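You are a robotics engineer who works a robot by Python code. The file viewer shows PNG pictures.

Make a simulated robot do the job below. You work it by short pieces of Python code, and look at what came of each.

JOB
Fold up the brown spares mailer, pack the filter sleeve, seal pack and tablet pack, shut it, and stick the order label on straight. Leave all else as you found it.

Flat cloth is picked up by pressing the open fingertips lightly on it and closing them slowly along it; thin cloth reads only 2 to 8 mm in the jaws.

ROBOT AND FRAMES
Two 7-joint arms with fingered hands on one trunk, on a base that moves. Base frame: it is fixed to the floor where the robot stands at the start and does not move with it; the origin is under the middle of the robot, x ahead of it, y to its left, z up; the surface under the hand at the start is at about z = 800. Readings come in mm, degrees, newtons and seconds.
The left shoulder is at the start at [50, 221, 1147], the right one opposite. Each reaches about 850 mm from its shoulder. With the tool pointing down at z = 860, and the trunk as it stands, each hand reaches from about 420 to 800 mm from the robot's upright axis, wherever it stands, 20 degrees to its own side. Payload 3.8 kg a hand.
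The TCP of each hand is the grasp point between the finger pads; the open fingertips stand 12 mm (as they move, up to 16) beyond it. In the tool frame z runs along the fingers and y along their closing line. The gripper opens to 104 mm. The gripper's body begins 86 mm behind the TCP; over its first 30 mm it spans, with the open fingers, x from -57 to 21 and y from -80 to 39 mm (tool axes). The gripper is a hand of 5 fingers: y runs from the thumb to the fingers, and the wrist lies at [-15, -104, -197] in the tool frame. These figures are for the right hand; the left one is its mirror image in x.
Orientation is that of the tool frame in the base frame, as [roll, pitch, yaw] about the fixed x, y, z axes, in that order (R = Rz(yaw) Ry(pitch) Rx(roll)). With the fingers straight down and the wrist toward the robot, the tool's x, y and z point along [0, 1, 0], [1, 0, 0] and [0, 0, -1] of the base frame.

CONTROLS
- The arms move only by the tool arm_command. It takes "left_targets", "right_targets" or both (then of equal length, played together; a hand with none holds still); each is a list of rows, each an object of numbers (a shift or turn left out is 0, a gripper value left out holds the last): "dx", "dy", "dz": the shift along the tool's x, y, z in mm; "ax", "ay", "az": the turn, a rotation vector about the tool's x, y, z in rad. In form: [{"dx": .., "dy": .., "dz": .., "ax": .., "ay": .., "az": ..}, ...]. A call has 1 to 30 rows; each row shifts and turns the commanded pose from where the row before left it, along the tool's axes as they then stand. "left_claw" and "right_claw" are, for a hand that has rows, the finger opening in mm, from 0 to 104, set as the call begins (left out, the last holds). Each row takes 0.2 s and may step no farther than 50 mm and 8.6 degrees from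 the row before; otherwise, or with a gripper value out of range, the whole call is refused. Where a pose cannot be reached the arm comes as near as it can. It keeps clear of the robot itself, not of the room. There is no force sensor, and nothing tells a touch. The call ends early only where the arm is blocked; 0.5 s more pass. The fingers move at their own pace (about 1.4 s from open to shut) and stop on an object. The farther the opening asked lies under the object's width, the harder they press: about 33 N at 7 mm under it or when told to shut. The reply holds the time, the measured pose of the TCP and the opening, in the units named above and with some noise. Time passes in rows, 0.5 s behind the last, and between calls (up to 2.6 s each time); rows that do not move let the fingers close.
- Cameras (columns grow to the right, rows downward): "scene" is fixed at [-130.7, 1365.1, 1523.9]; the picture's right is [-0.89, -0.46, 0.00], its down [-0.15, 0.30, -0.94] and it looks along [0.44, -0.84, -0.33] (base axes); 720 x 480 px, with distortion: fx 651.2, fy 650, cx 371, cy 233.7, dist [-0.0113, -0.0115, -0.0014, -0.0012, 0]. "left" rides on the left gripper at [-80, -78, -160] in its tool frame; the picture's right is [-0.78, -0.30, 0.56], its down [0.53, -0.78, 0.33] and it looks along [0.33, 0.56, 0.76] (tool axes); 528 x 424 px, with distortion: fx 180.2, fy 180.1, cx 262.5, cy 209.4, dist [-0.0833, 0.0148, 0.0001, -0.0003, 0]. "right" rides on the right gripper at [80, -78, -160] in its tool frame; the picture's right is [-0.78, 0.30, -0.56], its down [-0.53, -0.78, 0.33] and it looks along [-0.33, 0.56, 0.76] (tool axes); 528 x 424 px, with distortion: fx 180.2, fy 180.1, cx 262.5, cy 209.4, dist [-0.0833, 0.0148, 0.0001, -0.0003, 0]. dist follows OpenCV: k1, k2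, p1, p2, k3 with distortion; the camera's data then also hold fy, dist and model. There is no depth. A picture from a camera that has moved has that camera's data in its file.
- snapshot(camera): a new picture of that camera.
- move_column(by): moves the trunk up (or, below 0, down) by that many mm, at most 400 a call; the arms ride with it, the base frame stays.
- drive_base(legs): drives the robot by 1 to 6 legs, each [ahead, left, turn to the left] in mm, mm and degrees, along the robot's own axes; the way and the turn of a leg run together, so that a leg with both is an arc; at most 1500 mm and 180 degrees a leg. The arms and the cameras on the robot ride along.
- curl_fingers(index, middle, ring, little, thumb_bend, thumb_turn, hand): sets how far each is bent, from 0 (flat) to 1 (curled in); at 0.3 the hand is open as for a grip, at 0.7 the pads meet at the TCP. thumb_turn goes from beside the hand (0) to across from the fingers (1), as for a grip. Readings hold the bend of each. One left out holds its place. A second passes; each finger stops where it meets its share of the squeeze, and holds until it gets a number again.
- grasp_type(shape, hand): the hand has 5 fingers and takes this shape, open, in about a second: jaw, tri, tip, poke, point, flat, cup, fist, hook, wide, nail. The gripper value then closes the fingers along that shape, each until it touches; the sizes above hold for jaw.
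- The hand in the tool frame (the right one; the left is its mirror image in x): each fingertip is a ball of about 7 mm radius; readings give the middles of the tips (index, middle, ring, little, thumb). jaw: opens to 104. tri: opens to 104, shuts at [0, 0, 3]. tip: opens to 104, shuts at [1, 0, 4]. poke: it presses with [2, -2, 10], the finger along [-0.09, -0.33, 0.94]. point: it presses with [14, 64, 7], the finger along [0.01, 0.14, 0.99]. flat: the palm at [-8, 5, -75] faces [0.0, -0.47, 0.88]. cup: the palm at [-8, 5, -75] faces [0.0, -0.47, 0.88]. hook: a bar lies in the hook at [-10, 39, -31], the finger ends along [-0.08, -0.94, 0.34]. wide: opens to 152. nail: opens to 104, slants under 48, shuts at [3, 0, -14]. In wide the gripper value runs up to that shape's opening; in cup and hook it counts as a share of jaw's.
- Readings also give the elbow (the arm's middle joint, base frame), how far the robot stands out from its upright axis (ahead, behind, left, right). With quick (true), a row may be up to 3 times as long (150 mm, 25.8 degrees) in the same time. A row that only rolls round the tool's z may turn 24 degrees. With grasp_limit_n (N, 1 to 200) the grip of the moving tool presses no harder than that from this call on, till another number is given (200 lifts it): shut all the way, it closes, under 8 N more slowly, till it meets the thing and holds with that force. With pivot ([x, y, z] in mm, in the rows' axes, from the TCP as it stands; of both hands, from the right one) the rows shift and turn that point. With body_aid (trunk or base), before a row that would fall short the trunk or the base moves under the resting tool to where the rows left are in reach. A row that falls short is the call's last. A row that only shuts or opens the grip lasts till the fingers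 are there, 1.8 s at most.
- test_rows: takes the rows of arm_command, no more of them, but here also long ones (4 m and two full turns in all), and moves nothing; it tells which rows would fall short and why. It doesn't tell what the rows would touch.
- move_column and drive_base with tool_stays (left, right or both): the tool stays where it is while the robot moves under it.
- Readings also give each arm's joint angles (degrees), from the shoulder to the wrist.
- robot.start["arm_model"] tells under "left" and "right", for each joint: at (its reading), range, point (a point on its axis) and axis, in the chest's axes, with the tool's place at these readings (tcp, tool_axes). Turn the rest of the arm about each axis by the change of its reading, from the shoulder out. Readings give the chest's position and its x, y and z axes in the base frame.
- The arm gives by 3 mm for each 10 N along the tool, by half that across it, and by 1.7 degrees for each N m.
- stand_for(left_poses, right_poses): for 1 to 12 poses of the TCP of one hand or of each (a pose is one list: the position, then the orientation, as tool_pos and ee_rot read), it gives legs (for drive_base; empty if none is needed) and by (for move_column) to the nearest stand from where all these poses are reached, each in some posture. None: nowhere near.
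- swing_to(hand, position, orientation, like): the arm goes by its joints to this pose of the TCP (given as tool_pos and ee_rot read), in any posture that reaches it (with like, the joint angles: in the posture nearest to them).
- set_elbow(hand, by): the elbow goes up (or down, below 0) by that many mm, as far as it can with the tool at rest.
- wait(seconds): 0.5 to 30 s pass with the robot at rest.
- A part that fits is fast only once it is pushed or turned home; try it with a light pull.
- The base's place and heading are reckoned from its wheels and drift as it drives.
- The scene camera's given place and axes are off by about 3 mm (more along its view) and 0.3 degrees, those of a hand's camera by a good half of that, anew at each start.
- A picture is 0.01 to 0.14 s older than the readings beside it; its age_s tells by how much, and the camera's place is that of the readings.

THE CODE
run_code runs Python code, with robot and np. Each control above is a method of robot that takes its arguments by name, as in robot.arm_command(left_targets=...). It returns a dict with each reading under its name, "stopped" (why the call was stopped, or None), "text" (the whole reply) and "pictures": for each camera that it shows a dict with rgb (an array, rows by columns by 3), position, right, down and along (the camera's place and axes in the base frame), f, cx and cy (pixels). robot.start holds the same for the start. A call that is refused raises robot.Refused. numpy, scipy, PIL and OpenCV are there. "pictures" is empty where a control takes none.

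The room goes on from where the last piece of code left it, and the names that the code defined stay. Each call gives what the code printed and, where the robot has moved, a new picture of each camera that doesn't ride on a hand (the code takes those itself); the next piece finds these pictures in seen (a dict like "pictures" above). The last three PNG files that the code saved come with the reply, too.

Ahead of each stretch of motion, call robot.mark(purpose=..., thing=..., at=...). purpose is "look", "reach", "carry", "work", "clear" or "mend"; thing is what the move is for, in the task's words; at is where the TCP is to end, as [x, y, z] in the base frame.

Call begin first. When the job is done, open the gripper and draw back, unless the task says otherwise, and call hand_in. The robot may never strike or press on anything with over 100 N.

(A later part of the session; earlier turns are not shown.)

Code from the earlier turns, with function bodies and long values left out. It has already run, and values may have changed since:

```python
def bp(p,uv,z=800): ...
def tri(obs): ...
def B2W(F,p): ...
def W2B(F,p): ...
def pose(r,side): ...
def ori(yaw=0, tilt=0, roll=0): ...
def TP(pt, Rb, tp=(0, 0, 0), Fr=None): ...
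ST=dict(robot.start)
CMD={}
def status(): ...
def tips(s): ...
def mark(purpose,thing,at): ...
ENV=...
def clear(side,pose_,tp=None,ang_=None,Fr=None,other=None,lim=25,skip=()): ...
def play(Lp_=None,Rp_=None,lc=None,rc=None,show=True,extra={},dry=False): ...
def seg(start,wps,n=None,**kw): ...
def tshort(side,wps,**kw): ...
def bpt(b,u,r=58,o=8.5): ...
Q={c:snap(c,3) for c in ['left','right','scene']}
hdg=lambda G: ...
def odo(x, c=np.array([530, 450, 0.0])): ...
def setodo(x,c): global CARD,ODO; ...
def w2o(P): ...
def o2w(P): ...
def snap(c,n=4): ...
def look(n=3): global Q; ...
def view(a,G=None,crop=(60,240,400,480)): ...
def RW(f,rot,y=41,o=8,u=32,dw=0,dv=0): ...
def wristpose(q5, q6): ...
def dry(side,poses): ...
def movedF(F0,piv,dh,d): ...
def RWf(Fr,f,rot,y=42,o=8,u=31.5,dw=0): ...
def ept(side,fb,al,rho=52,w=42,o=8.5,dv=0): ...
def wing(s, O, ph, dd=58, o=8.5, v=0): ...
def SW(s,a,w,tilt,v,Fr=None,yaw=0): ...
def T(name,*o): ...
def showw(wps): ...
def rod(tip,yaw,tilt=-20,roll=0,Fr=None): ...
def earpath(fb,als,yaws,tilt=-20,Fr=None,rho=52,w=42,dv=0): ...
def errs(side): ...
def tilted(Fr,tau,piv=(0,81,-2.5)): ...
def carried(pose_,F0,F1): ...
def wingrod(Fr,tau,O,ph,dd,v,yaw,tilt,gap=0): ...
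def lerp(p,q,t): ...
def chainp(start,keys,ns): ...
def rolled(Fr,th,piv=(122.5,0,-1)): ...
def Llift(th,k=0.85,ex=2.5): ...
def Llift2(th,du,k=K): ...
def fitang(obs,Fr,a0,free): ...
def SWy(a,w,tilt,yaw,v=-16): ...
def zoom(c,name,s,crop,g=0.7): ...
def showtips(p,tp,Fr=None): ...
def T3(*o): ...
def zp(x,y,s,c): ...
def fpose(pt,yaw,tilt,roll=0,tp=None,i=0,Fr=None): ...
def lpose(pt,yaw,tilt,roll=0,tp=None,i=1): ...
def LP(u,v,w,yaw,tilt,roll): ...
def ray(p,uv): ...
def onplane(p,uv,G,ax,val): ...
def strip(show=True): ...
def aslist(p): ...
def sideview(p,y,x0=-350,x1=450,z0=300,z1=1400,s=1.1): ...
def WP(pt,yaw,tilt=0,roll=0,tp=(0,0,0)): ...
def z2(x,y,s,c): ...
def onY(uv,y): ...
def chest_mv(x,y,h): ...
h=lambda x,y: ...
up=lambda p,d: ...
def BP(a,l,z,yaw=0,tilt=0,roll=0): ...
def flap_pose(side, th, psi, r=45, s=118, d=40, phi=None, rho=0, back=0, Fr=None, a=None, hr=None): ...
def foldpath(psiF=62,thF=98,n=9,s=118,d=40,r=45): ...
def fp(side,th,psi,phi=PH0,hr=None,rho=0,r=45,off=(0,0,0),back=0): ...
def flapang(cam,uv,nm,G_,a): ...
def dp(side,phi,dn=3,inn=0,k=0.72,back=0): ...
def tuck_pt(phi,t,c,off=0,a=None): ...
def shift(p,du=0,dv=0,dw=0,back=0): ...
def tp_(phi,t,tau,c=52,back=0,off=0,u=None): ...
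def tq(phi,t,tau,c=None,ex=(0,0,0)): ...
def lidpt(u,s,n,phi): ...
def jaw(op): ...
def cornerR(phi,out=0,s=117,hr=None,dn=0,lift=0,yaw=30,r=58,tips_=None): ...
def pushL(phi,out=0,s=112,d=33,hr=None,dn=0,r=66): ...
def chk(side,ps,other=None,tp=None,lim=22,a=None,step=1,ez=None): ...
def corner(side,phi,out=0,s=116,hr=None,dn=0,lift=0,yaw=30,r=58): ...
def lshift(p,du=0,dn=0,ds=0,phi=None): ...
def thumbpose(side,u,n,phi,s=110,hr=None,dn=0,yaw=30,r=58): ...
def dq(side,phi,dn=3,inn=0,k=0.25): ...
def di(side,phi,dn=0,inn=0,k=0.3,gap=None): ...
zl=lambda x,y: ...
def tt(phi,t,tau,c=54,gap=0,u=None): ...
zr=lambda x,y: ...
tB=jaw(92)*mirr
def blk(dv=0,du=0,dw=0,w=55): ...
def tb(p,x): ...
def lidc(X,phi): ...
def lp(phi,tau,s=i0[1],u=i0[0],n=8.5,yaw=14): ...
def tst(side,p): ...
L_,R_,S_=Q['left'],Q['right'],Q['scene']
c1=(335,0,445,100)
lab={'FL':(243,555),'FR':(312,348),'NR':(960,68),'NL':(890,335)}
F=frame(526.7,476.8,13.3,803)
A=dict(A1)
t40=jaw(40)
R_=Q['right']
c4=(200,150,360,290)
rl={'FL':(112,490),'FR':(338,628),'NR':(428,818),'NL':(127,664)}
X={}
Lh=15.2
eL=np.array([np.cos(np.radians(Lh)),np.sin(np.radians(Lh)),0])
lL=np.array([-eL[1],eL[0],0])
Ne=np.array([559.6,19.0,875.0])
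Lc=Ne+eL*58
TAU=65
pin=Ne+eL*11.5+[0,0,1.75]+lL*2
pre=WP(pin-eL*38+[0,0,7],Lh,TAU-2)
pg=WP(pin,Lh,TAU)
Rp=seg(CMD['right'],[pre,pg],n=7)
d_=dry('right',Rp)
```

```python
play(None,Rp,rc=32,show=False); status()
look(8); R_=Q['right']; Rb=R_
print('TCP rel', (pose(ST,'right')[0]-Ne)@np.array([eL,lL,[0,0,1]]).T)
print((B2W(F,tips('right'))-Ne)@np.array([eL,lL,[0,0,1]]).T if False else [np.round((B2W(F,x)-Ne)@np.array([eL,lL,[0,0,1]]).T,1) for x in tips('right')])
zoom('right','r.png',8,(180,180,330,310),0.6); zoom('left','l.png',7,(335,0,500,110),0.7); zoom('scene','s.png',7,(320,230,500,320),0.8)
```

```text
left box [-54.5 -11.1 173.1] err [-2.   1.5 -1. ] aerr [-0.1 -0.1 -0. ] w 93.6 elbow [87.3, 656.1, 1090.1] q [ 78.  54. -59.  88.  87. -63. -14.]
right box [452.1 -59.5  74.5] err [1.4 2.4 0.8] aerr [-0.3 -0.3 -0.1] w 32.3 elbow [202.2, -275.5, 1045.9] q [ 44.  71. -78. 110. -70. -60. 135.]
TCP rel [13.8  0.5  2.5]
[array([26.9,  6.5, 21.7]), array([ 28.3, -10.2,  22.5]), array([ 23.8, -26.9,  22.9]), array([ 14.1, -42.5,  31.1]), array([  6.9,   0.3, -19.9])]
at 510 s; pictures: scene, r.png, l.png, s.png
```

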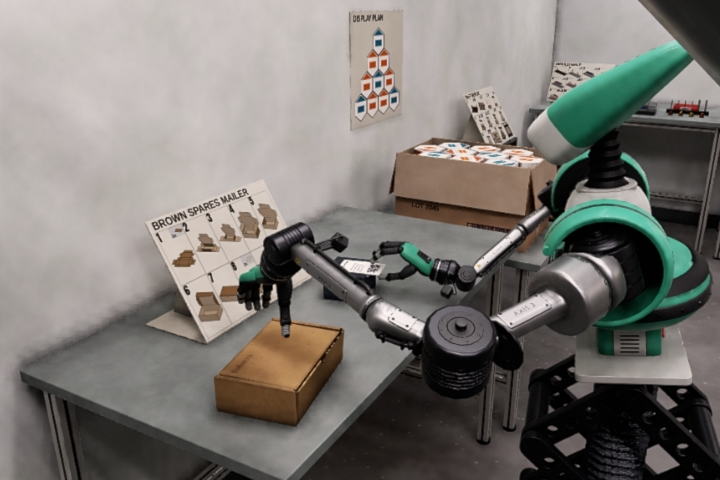

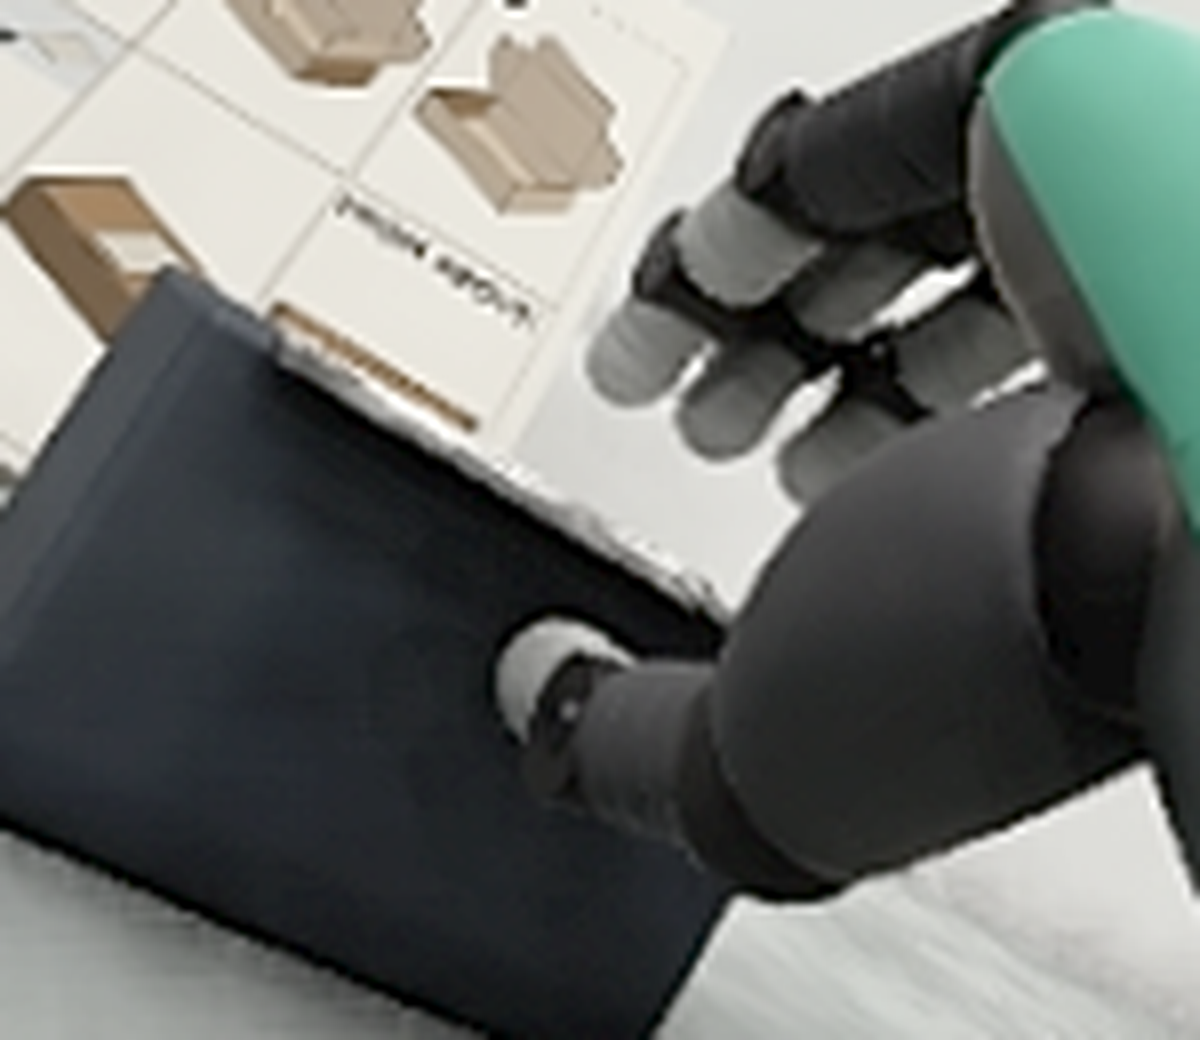

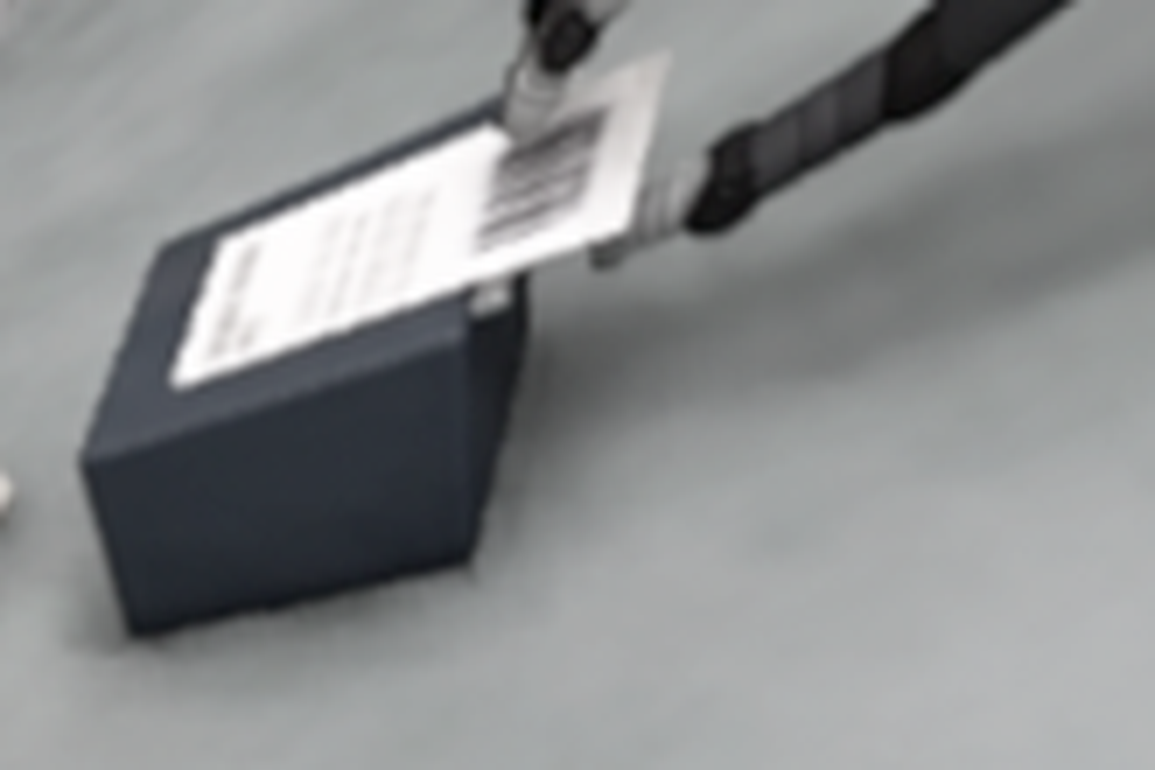

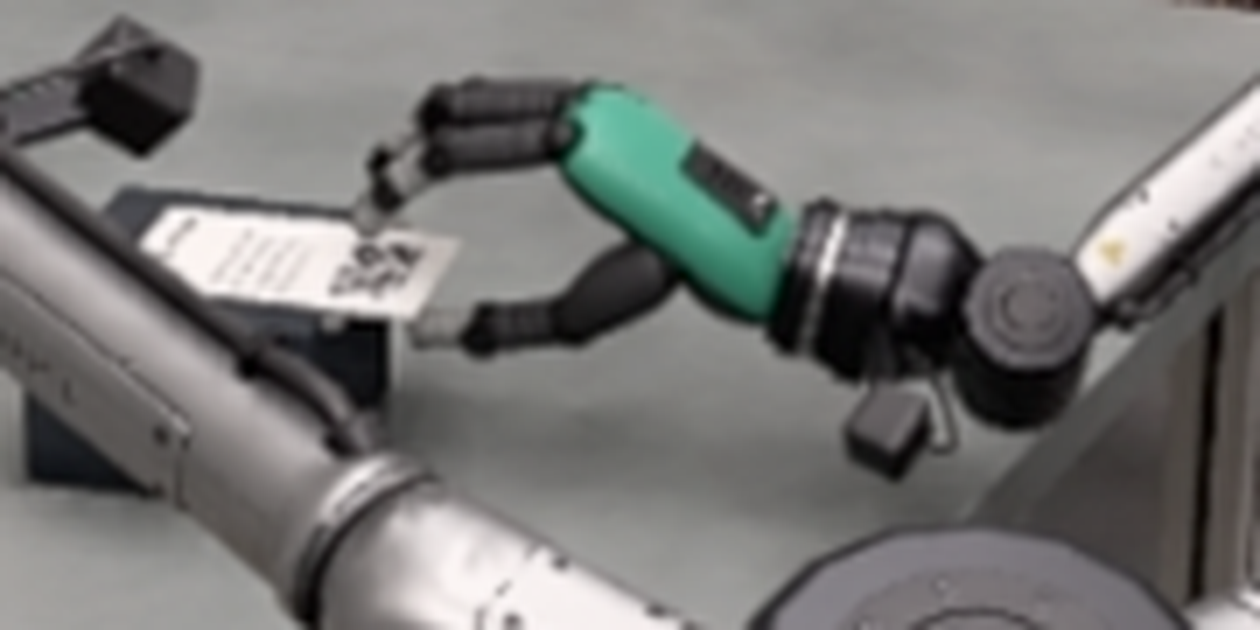

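```python
pg2=WP(pin-eL*1.3+[0,0,-0.5],Lh,TAU)
mark('work','order label, pinch',pg2[0])
play(None,[pg2]*5,rc=0,extra=dict(grasp_limit_n=10),show=False); status()
look(8); R_=Q['right']
print([np.round((B2W(F,x)-Ne)@np.array([eL,lL,[0,0,1]]).T,1) for x in tips('right')])
zoom('right','r.png',8,(180,180,330,310),0.6); zoom('left','l.png',7,(335,0,500,110),0.7); zoom('scene','s.png',7,(320,230,500,320),0.8)
```

```text
left box [-54.5 -11.3 173.3] err [-2.   1.3 -0.8] aerr [0. 0. 0.] w 93.6 elbow [87.3, 656.1, 1090.1] q [ 78.  54. -59.  88.  87. -63. -14.]
right box [451.9 -63.6  75.4] err [ 1.1 -0.4  2.1] aerr [-0.2 -0.2  0.1] w 0.0 elbow [197.0, -278.3, 1045.3] q [ 44.  71. -78. 110. -70. -60. 135.]
[array([16.5,  6.9,  8.6]), array([ 16.8, -10.5,   8.5]), array([ 12. , -27. ,   7.5]), array([  2.1, -41.8,  15. ]), array([10.4,  1.4, -5.8])]
at 512 s; pictures: scene, r.png, l.png, s.png
```

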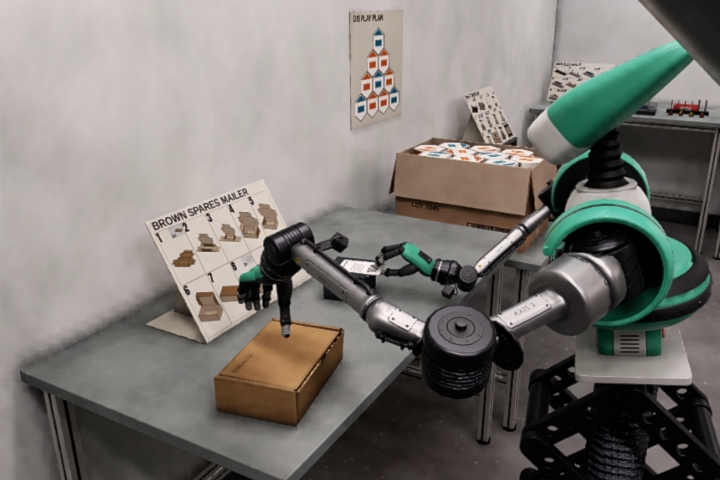

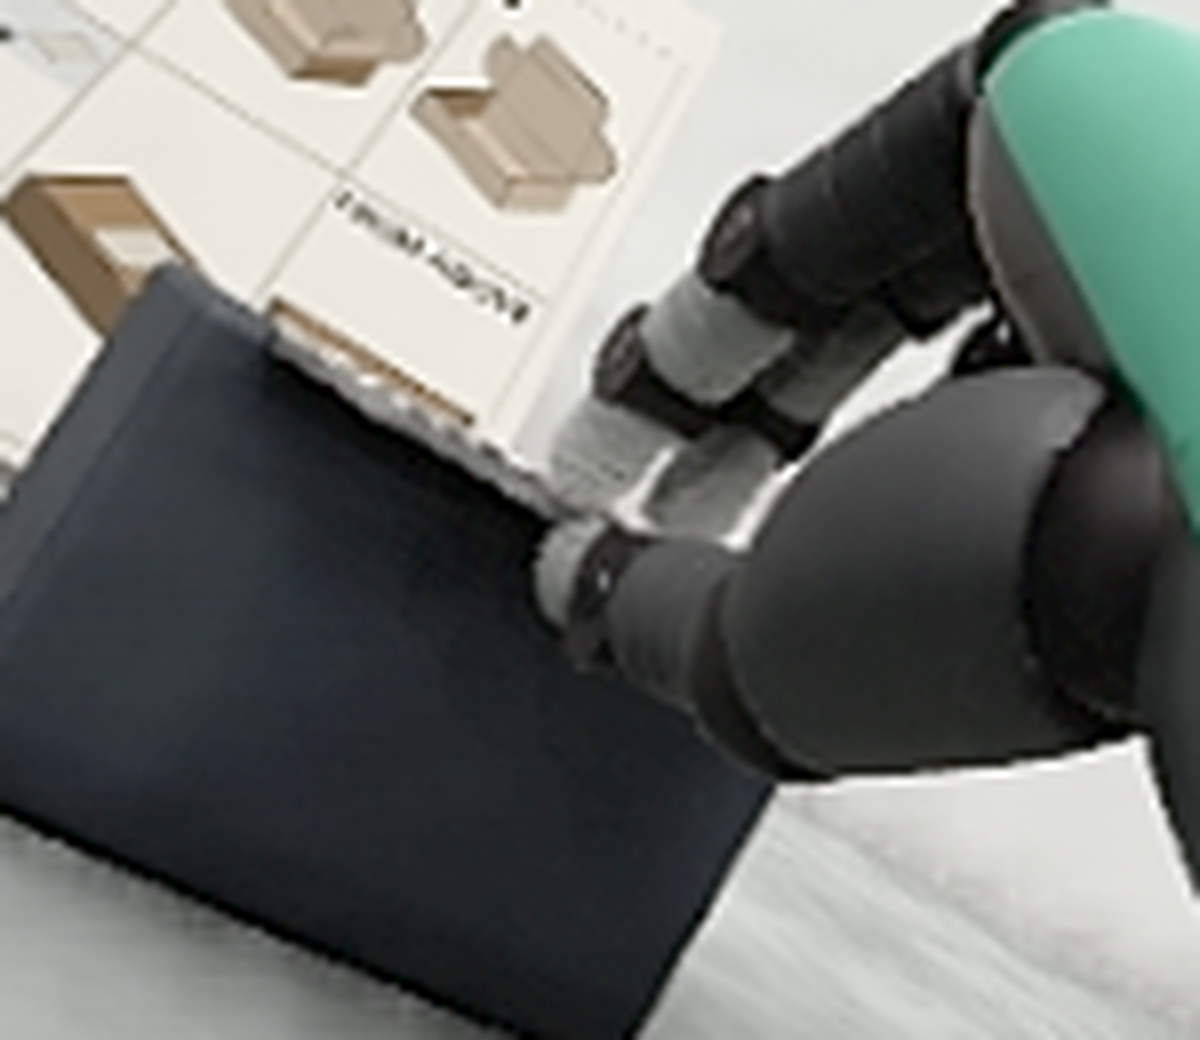

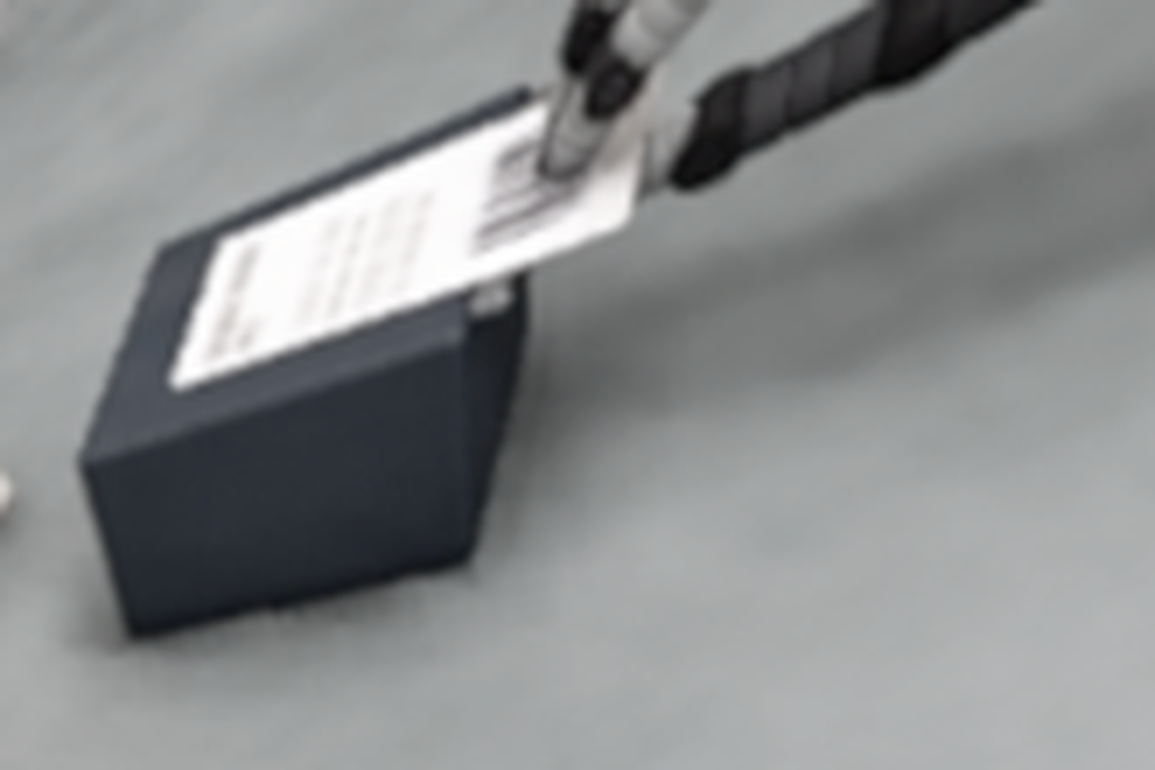

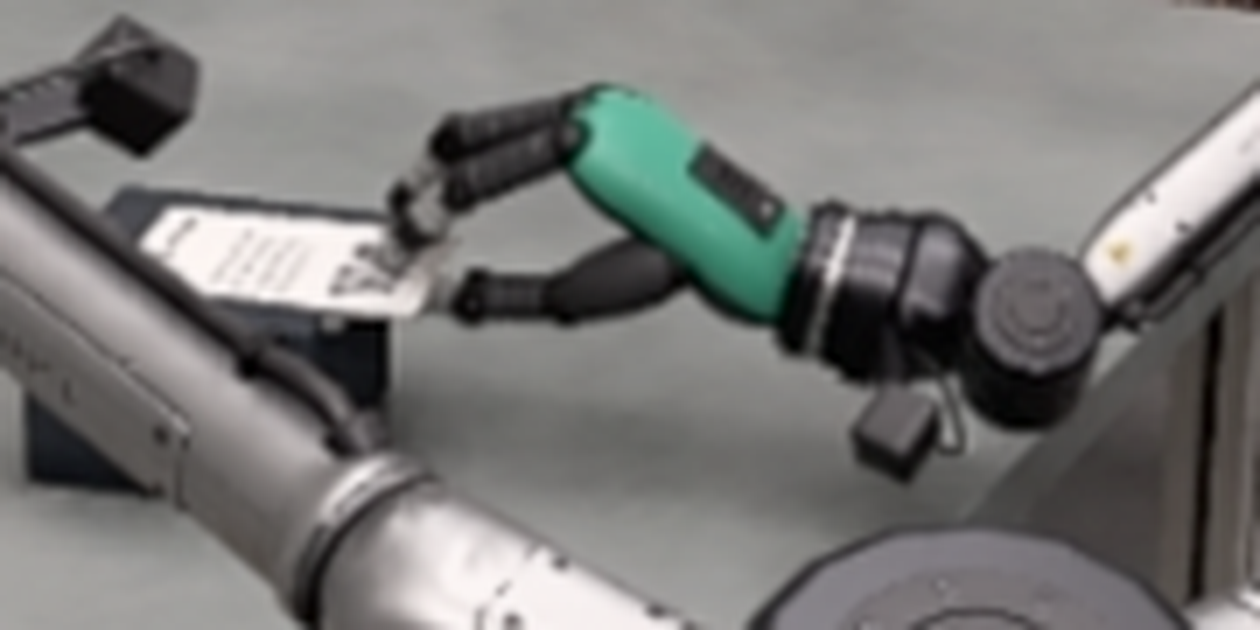

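```python
p0=CMD['right']
p1=(p0[0]+eL*7+np.array([0,0,44.]),p0[1]); p2=(p0[0]+eL*2+np.array([0,0,62.]),p0[1])
Rp=seg(p0,[p1,p2],n=9)
mark('carry','order label, peel off the dispenser',p2[0])
play(None,Rp,show=False); status()
look(8); R_=Q['right']
print([np.round((B2W(F,x)-Ne)@np.array([eL,lL,[0,0,1]]).T,1) for x in tips('right')])
zoom('right','r.png',6,(160,170,340,330),0.6); zoom('left','l.png',7,(335,0,500,110),0.7); zoom('scene','s.png',7,(320,210,500,320),0.8)
```

```text
left box [-54.5 -11.1 173.2] err [-2.   1.5 -0.9] aerr [-0.1 -0.1 -0. ] w 93.6 elbow [87.3, 656.1, 1090.1] q [ 78.  54. -59.  88.  87. -63. -14.]
right box [452.8 -61.3 135.6] err [ 2.2 -0.1  0.4] aerr [ 0.1 -0.3 -0.1] w 0.0 elbow [190.6, -288.5, 1076.7] q [ 46.  77. -74. 119. -63. -57. 130.]
[array([17.9,  5.7, 67.2]), array([ 18.1, -11.3,  69.1]), array([ 13.1, -27.4,  65.4]), array([  2.8, -43.2,  72.5]), array([12.1, -0.3, 59. ])]
at 514 s; pictures: scene, r.png, l.png, s.png
```

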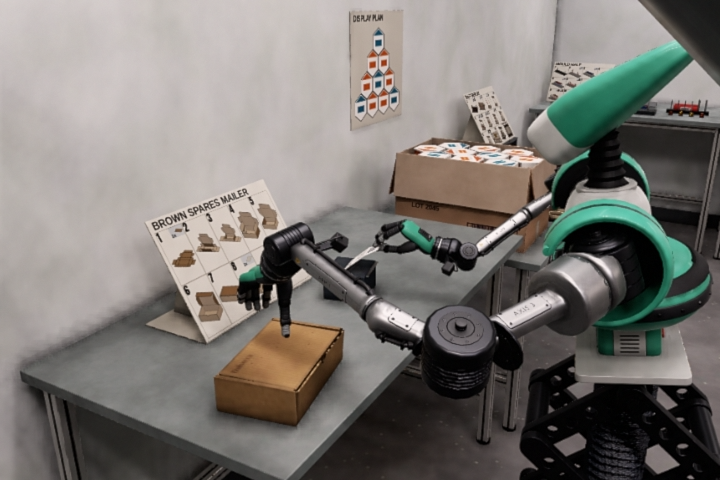

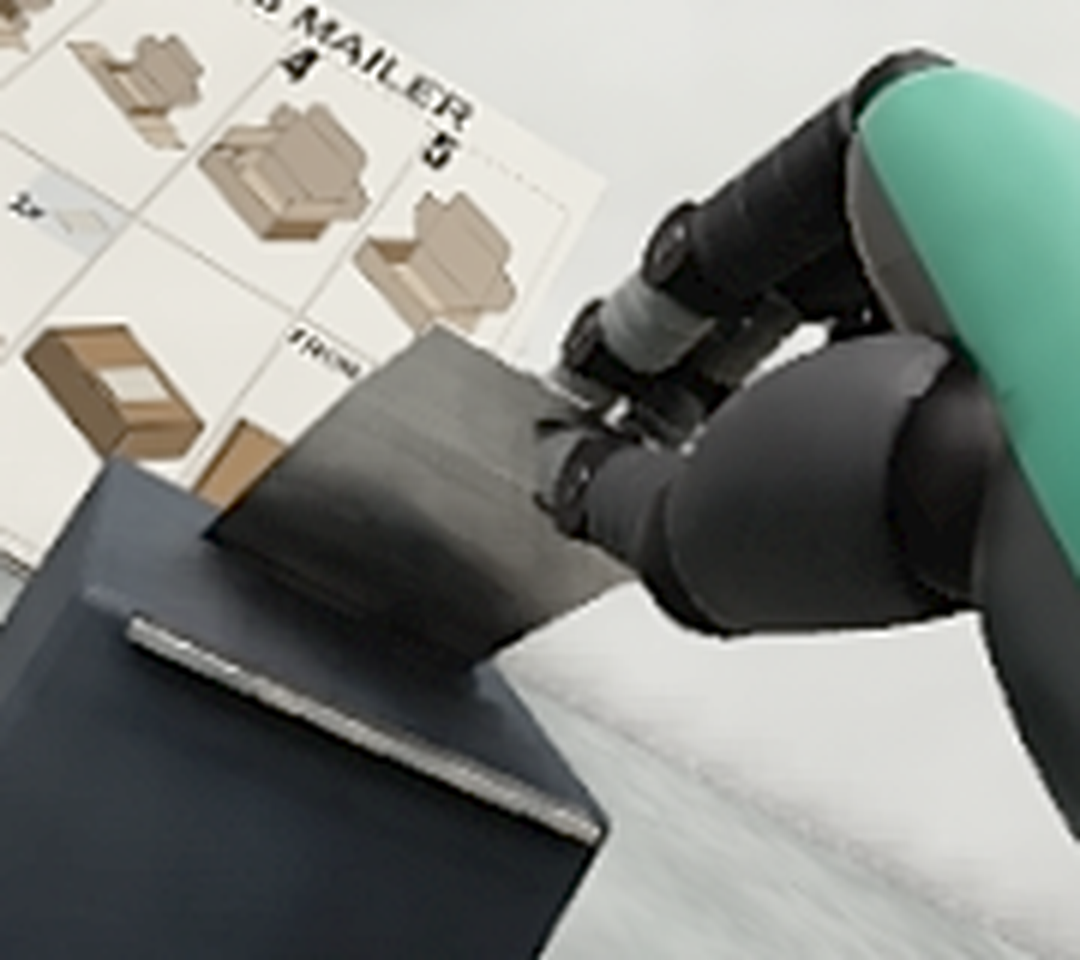

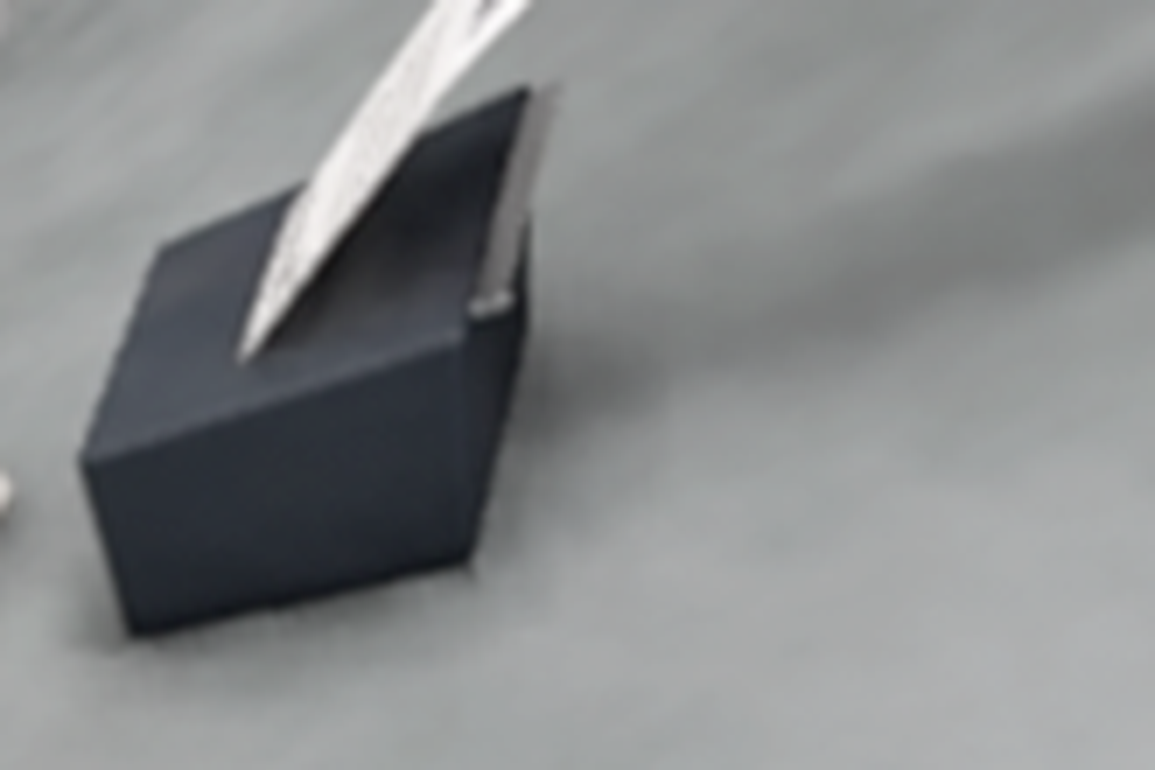

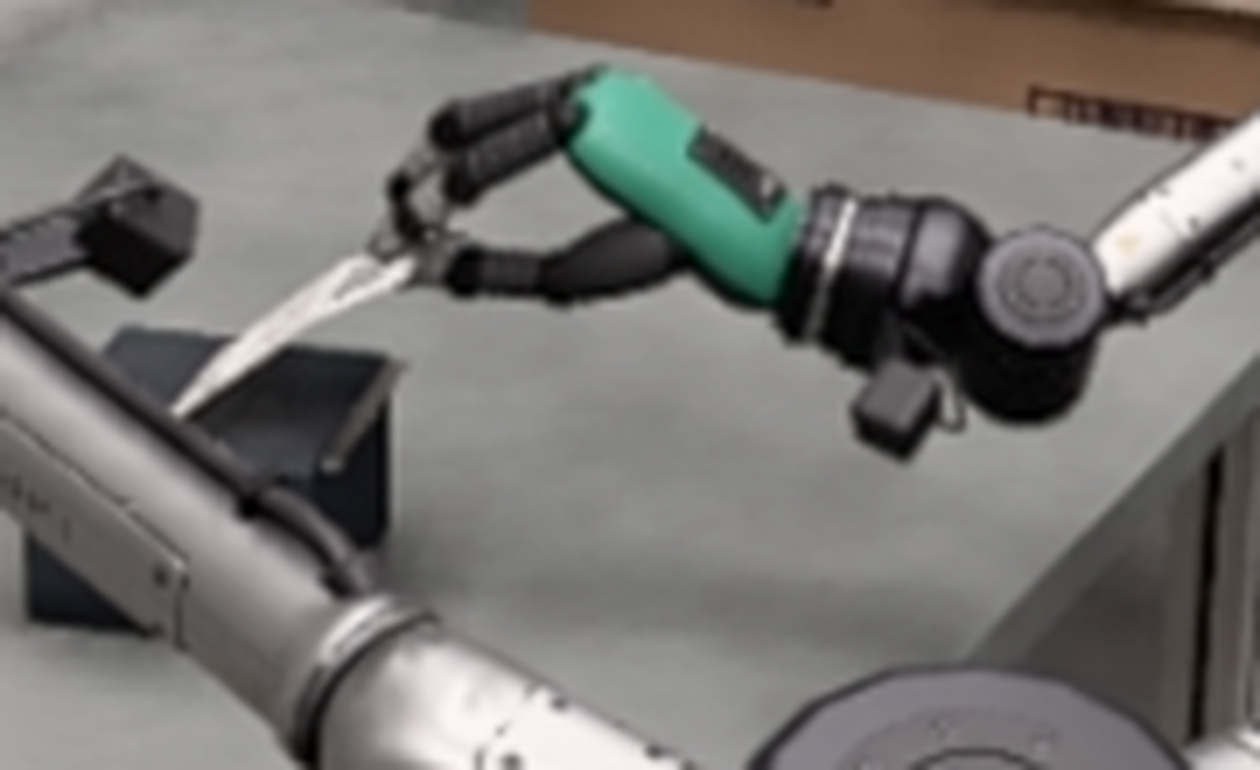

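```python
L_=Q['left']; c5=(160,170,340,330); c6=(335,0,500,110)
pR=pose(ST,'right')
def rel(x): return np.round((x-Ne)@np.array([eL,lL,[0,0,1]]).T,1)
def tool(x,p=None):
    p=pR if p is None else p
    return np.round(p[1].T@(x-p[0]),1)
for k,a_,b_ in (('FL',(203,537),(240,362)),('FR',(472,668),(290,210))):
    x,e=tri([(R_,z2(*a_,6,c5)),(L_,z2(*b_,7,c6))]); print(k,rel(x),tool(x),np.round(e,1).tolist())
print('tcp',rel(pR[0])); print(ST['right_fingertips'],ST['right_bend'])
zoom('right','r.png',14,(215,210,295,280),0.55)
zoom('scene','s.png',14,(335,225,410,280),0.7)
```

```text
FL [96.1 35.1 -0.5] [ 35.7 -22.6 103.2] [[0.0, -0.0], [0.0, 0.0]]
FR [ 96.2 -41.    0.4] [-40.3 -22.  103.2] [[0.3, -0.2], [0.0, 0.3]]
tcp [12.  -0.1 63.6]
[[5.8, 5.8, 3.8], [-11.2, 7.5, 3.3], [-27.3, 2.0, 0.4], [-43.1, 4.0, -11.9], [-0.1, -4.1, 2.0]] [0.7, 0.7, 0.71, 0.71, 0.7, 1.0]
at 514 s; pictures: r.png, s.png
```

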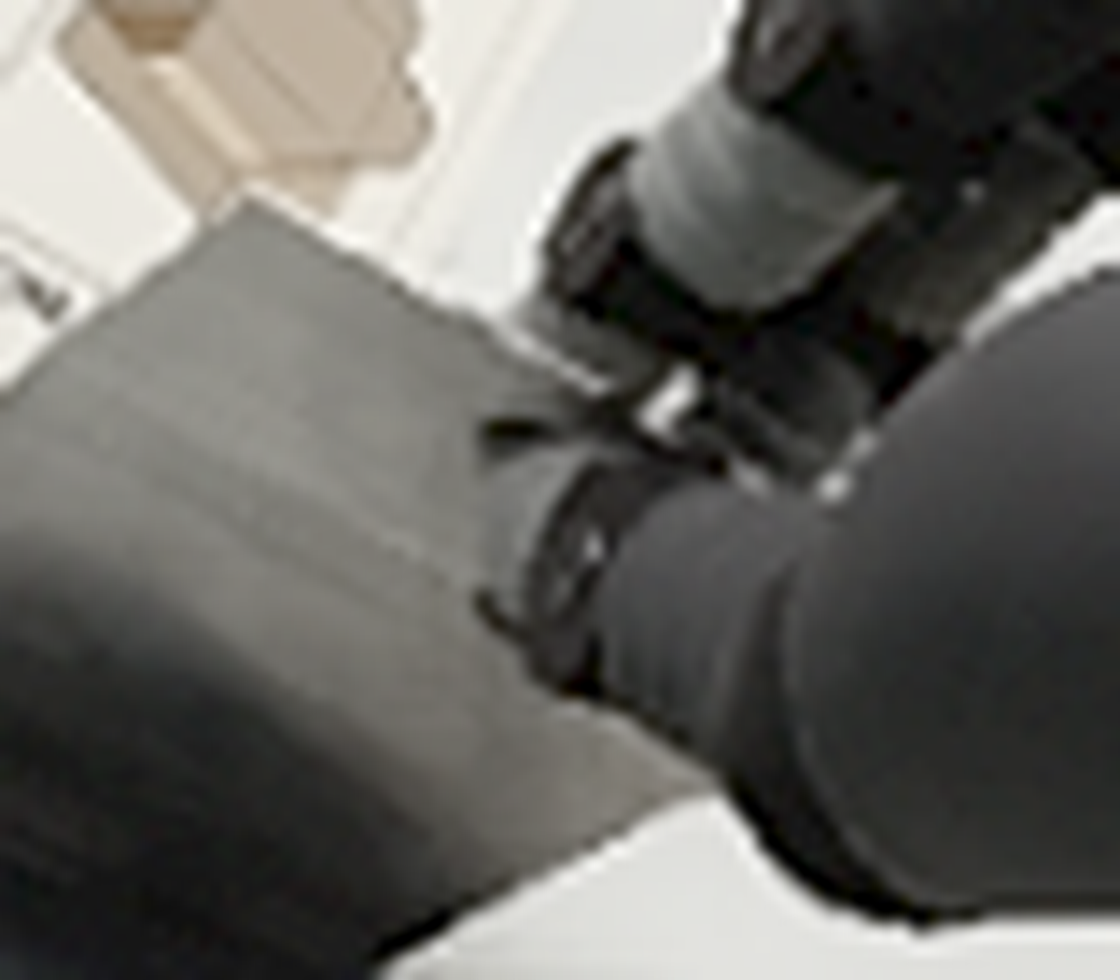

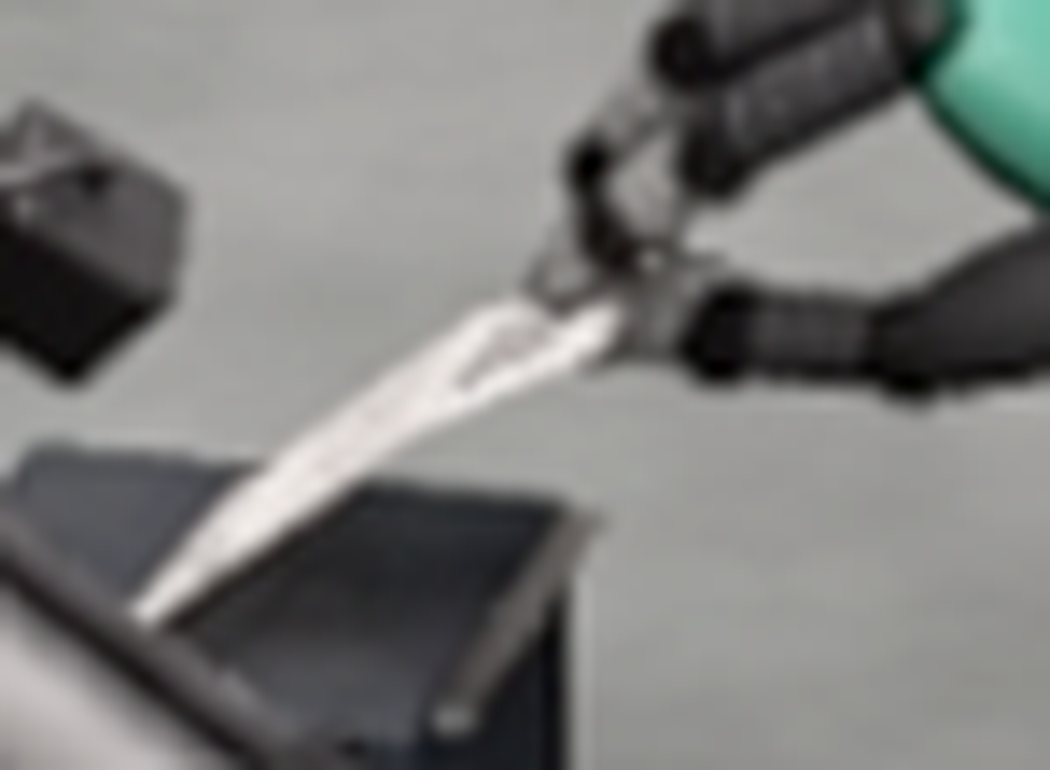

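```python
FE=np.array([-2.3,-22.3,103.2])   # far edge middle in the tool frame
uL,vFar=20.0,56.0
hov=TP((uL,vFar,74.4+16),ori(0,TAU),FE,F)
print(W2B(F,hov[0]),hov[0])
p0=CMD['right']
w1=(p0[0]+np.array([-6,25,24.]),p0[1]); w2=(hov[0]+np.array([18,-110,14.]),hov[1]); w3=(hov[0]+np.array([3,-25,6.]),hov[1])
Rp=seg(p0,[w1,w2,w3,hov],n=16)
print(dry('right',Rp))
print([round(float(np.linalg.norm(b[0]-a[0]))) for a,b in zip([p0]+Rp,Rp)])
print([np.round(p[0]+p[1]@FE).tolist() for p in Rp])
try: chk('right',Rp,other=('left',CMD['left'],tB),tp=jaw(0),a=A,lim=45,step=2)
except Exception as e:
    print('e',e); chk('right',Rp,other=CMD['left'],tp=jaw(0),a=A,lim=45,step=2)
print(tips('left'))
```

```text
[ 17.7 -28.1 154.2] [503.4 453.1 957.2]
every row is in reach
[15, 28, 30, 30, 30, 30, 30, 30, 30, 30, 30, 30, 30, 30, 30, 15]
[[650.0, 55.0, 885.0], [645.0, 78.0, 899.0], [641.0, 107.0, 900.0], [637.0, 136.0, 900.0], [632.0, 165.0, 901.0], [628.0, 194.0, 902.0], [624.0, 223.0, 903.0], [620.0, 253.0, 904.0], [615.0, 282.0, 905.0], [611.0, 311.0, 906.0], [607.0, 340.0, 907.0], [602.0, 369.0, 907.0], [597.0, 398.0, 904.0], [592.0, 427.0, 901.0], [588.0, 456.0, 897.0], [586.0, 470.0, 893.0]]
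e 'str' object has no attribute 'T'
Traceback (most recent call last):
  File "code412", line 13, in <module>
    print('e',e); chk('right',Rp,other=CMD['left'],tp=jaw(0),a=A,lim=45,step=2)
                  ~~~^^^^^^^^^^^^^^^^^^^^^^^^^^^^^^^^^^^^^^^^^^^^^^^^^^^^^^^^^^
  File "code354", line 10, in chk
    if i%step==0 or i==len(ps)-1: print(i+1,W2B(F,p[0]).round(0),q.round(0).astype(int),round(e),'el',W2B(F,el).round(0),clear(side,p,tp,a or A,F,other=(other[min(i,len(other)-1)],None) if other else None,lim=lim))
                                                                                                                         ~~~~~^^^^^^^^^^^^^^^^^^^^^^^^^^^^^^^^^^^^^^^^^^^^^^^^^^^^^^^^^^^^^^^^^^^^^^^^^^^^^^^^^^^^^^^
  File "code40", line 50, in clear
    os_='left' if side=='right' else 'right'; n2,p2,r2=handmodel(os_,other[1] if other[1] is not None else ST[os_+'_fingertips']); Y=other[0][0]+p2@other[0][1].T
                                                                                                                                                 ~~^~~~~~~~~~~~~~
ValueError: matmul: Input operand 1 does not have enough dimensions (has 0, gufunc core with signature (n?,k),(k,m?)->(n?,m?) requires 1)
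at 514 s; pictures: scene
```

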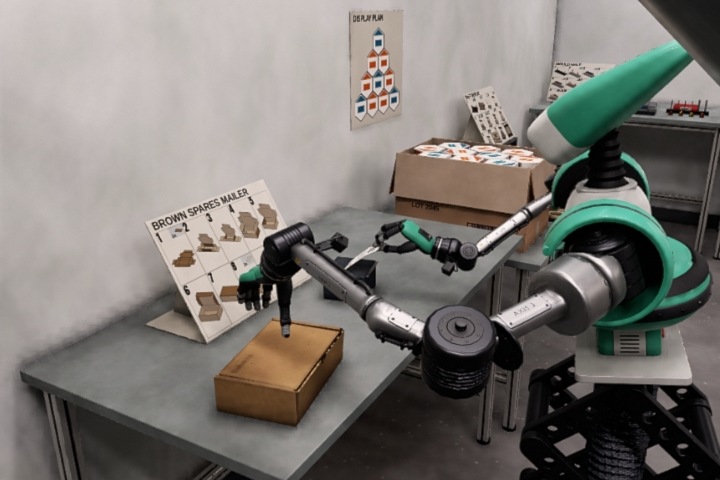

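```python
hov=TP((uL,vFar,74.4+22),ori(0,TAU),FE,F)
w1=(p0[0]+np.array([-3,8,24.]),p0[1]); w1b=(p0[0]+np.array([-9,50,38.]),p0[1]); w2=(hov[0]+np.array([18,-110,14.]),hov[1]); w3=(hov[0]+np.array([3,-25,6.]),hov[1])
Rp=seg(p0,[w1,w1b,w2,w3,hov],n=17)
print(dry('right',Rp))
print([np.round(p[0]+p[1]@FE).tolist() for p in Rp[:4]])
chk('right',Rp,other=[CMD['left']],tp=jaw(0),a=A,lim=60,step=2)
print(tips('left'))
```

```text
every row is in reach
[[651.0, 48.0, 888.0], [647.0, 68.0, 904.0], [643.0, 95.0, 912.0], [639.0, 123.0, 913.0]]
1 [446. -62. 149.] [ 47  78 -73 122 -60 -57 127] 0 el [ 671. -504.  275.] label:thumb 53
3 [399. -58. 173.] [ 50  73 -72 126 -53 -59 116] 0 el [ 662. -484.  259.] 
5 [342. -54. 173.] [ 51  62 -73 125 -50 -63 106] 0 el [ 636. -450.  226.] 
7 [286. -49. 174.] [ 53  51 -74 122 -49 -68  98] 0 el [ 599. -416.  196.] 
9 [229. -44. 174.] [ 54  39 -75 117 -49 -72  93] 0 el [ 554. -387.  173.] 
11 [172. -40. 174.] [ 55  28 -77 110 -49 -75  89] 0 el [ 502. -363.  158.] 
13 [116. -35. 173.] [ 57  17 -78 101 -51 -77  87] 0 el [ 448. -348.  152.] 
15 [ 59. -32. 168.] [ 58   6 -79  90 -52 -78  88] 0 el [ 392. -341.  152.] 
17 [ 18. -28. 160.] [ 58  -2 -80  80 -53 -78  90] 0 el [ 349. -341.  156.] otherhand:index 38,middle 47,thumb 50
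[[-15.2  24.8 173.8]
 [-27.7  35.7 173.7]
 [-38.6  46.7 177.4]
 [-51.6  55.8 195.1]
 [-90.5 -50.6 165.4]]
at 514 s; pictures: scene
```

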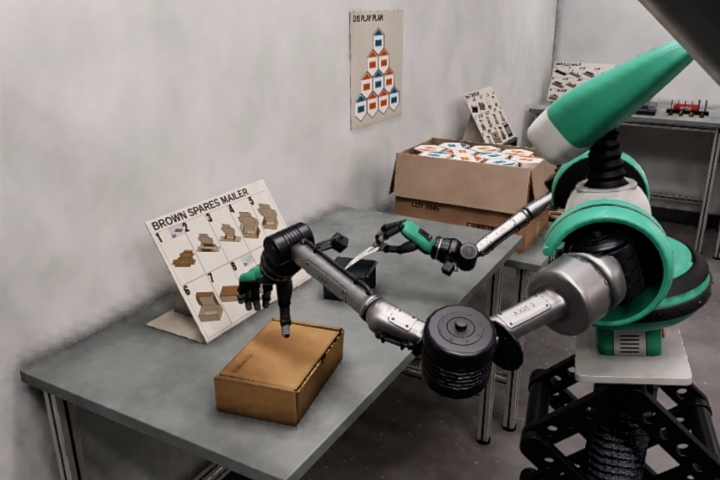

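```python
mark('carry','order label',hov[0])
play([CMD['left']]*len(Rp),Rp,lc=0,show=False); status()
look(10); R_=Q['right']; L_=Q['left']; S_=Q['scene']
print(ST['right_fingertips'])
zoom('right','r.png',5,(110,130,350,350),0.6); zoom('left','l.png',5,(225,130,445,360),0.7); zoom('scene','s.png',6,(200,240,400,430),0.8)
```

```text
left box [-54.6 -10.8 173. ] err [-2.1  1.7 -1.1] aerr [-0.1 -0.1 -0. ] w 0.1 elbow [86.3, 656.0, 1092.2] q [ 78.  54. -59.  88.  87. -63. -14.]
right box [ 17.7 -29.  158.3] err [ 0.  -0.8 -1.9] aerr [ 0.3 -0.3  0. ] w 0.0 elbow [275.5, 58.3, 965.6] q [ 60.  -2. -82.  79. -52. -78.  92.]
[[6.0, 5.9, 4.1], [-11.2, 6.2, 2.8], [-26.8, 0.4, -0.2], [-43.1, 4.0, -11.9], [0.6, -5.0, 2.4]]
at 518 s; pictures: scene, r.png, l.png, s.png
```

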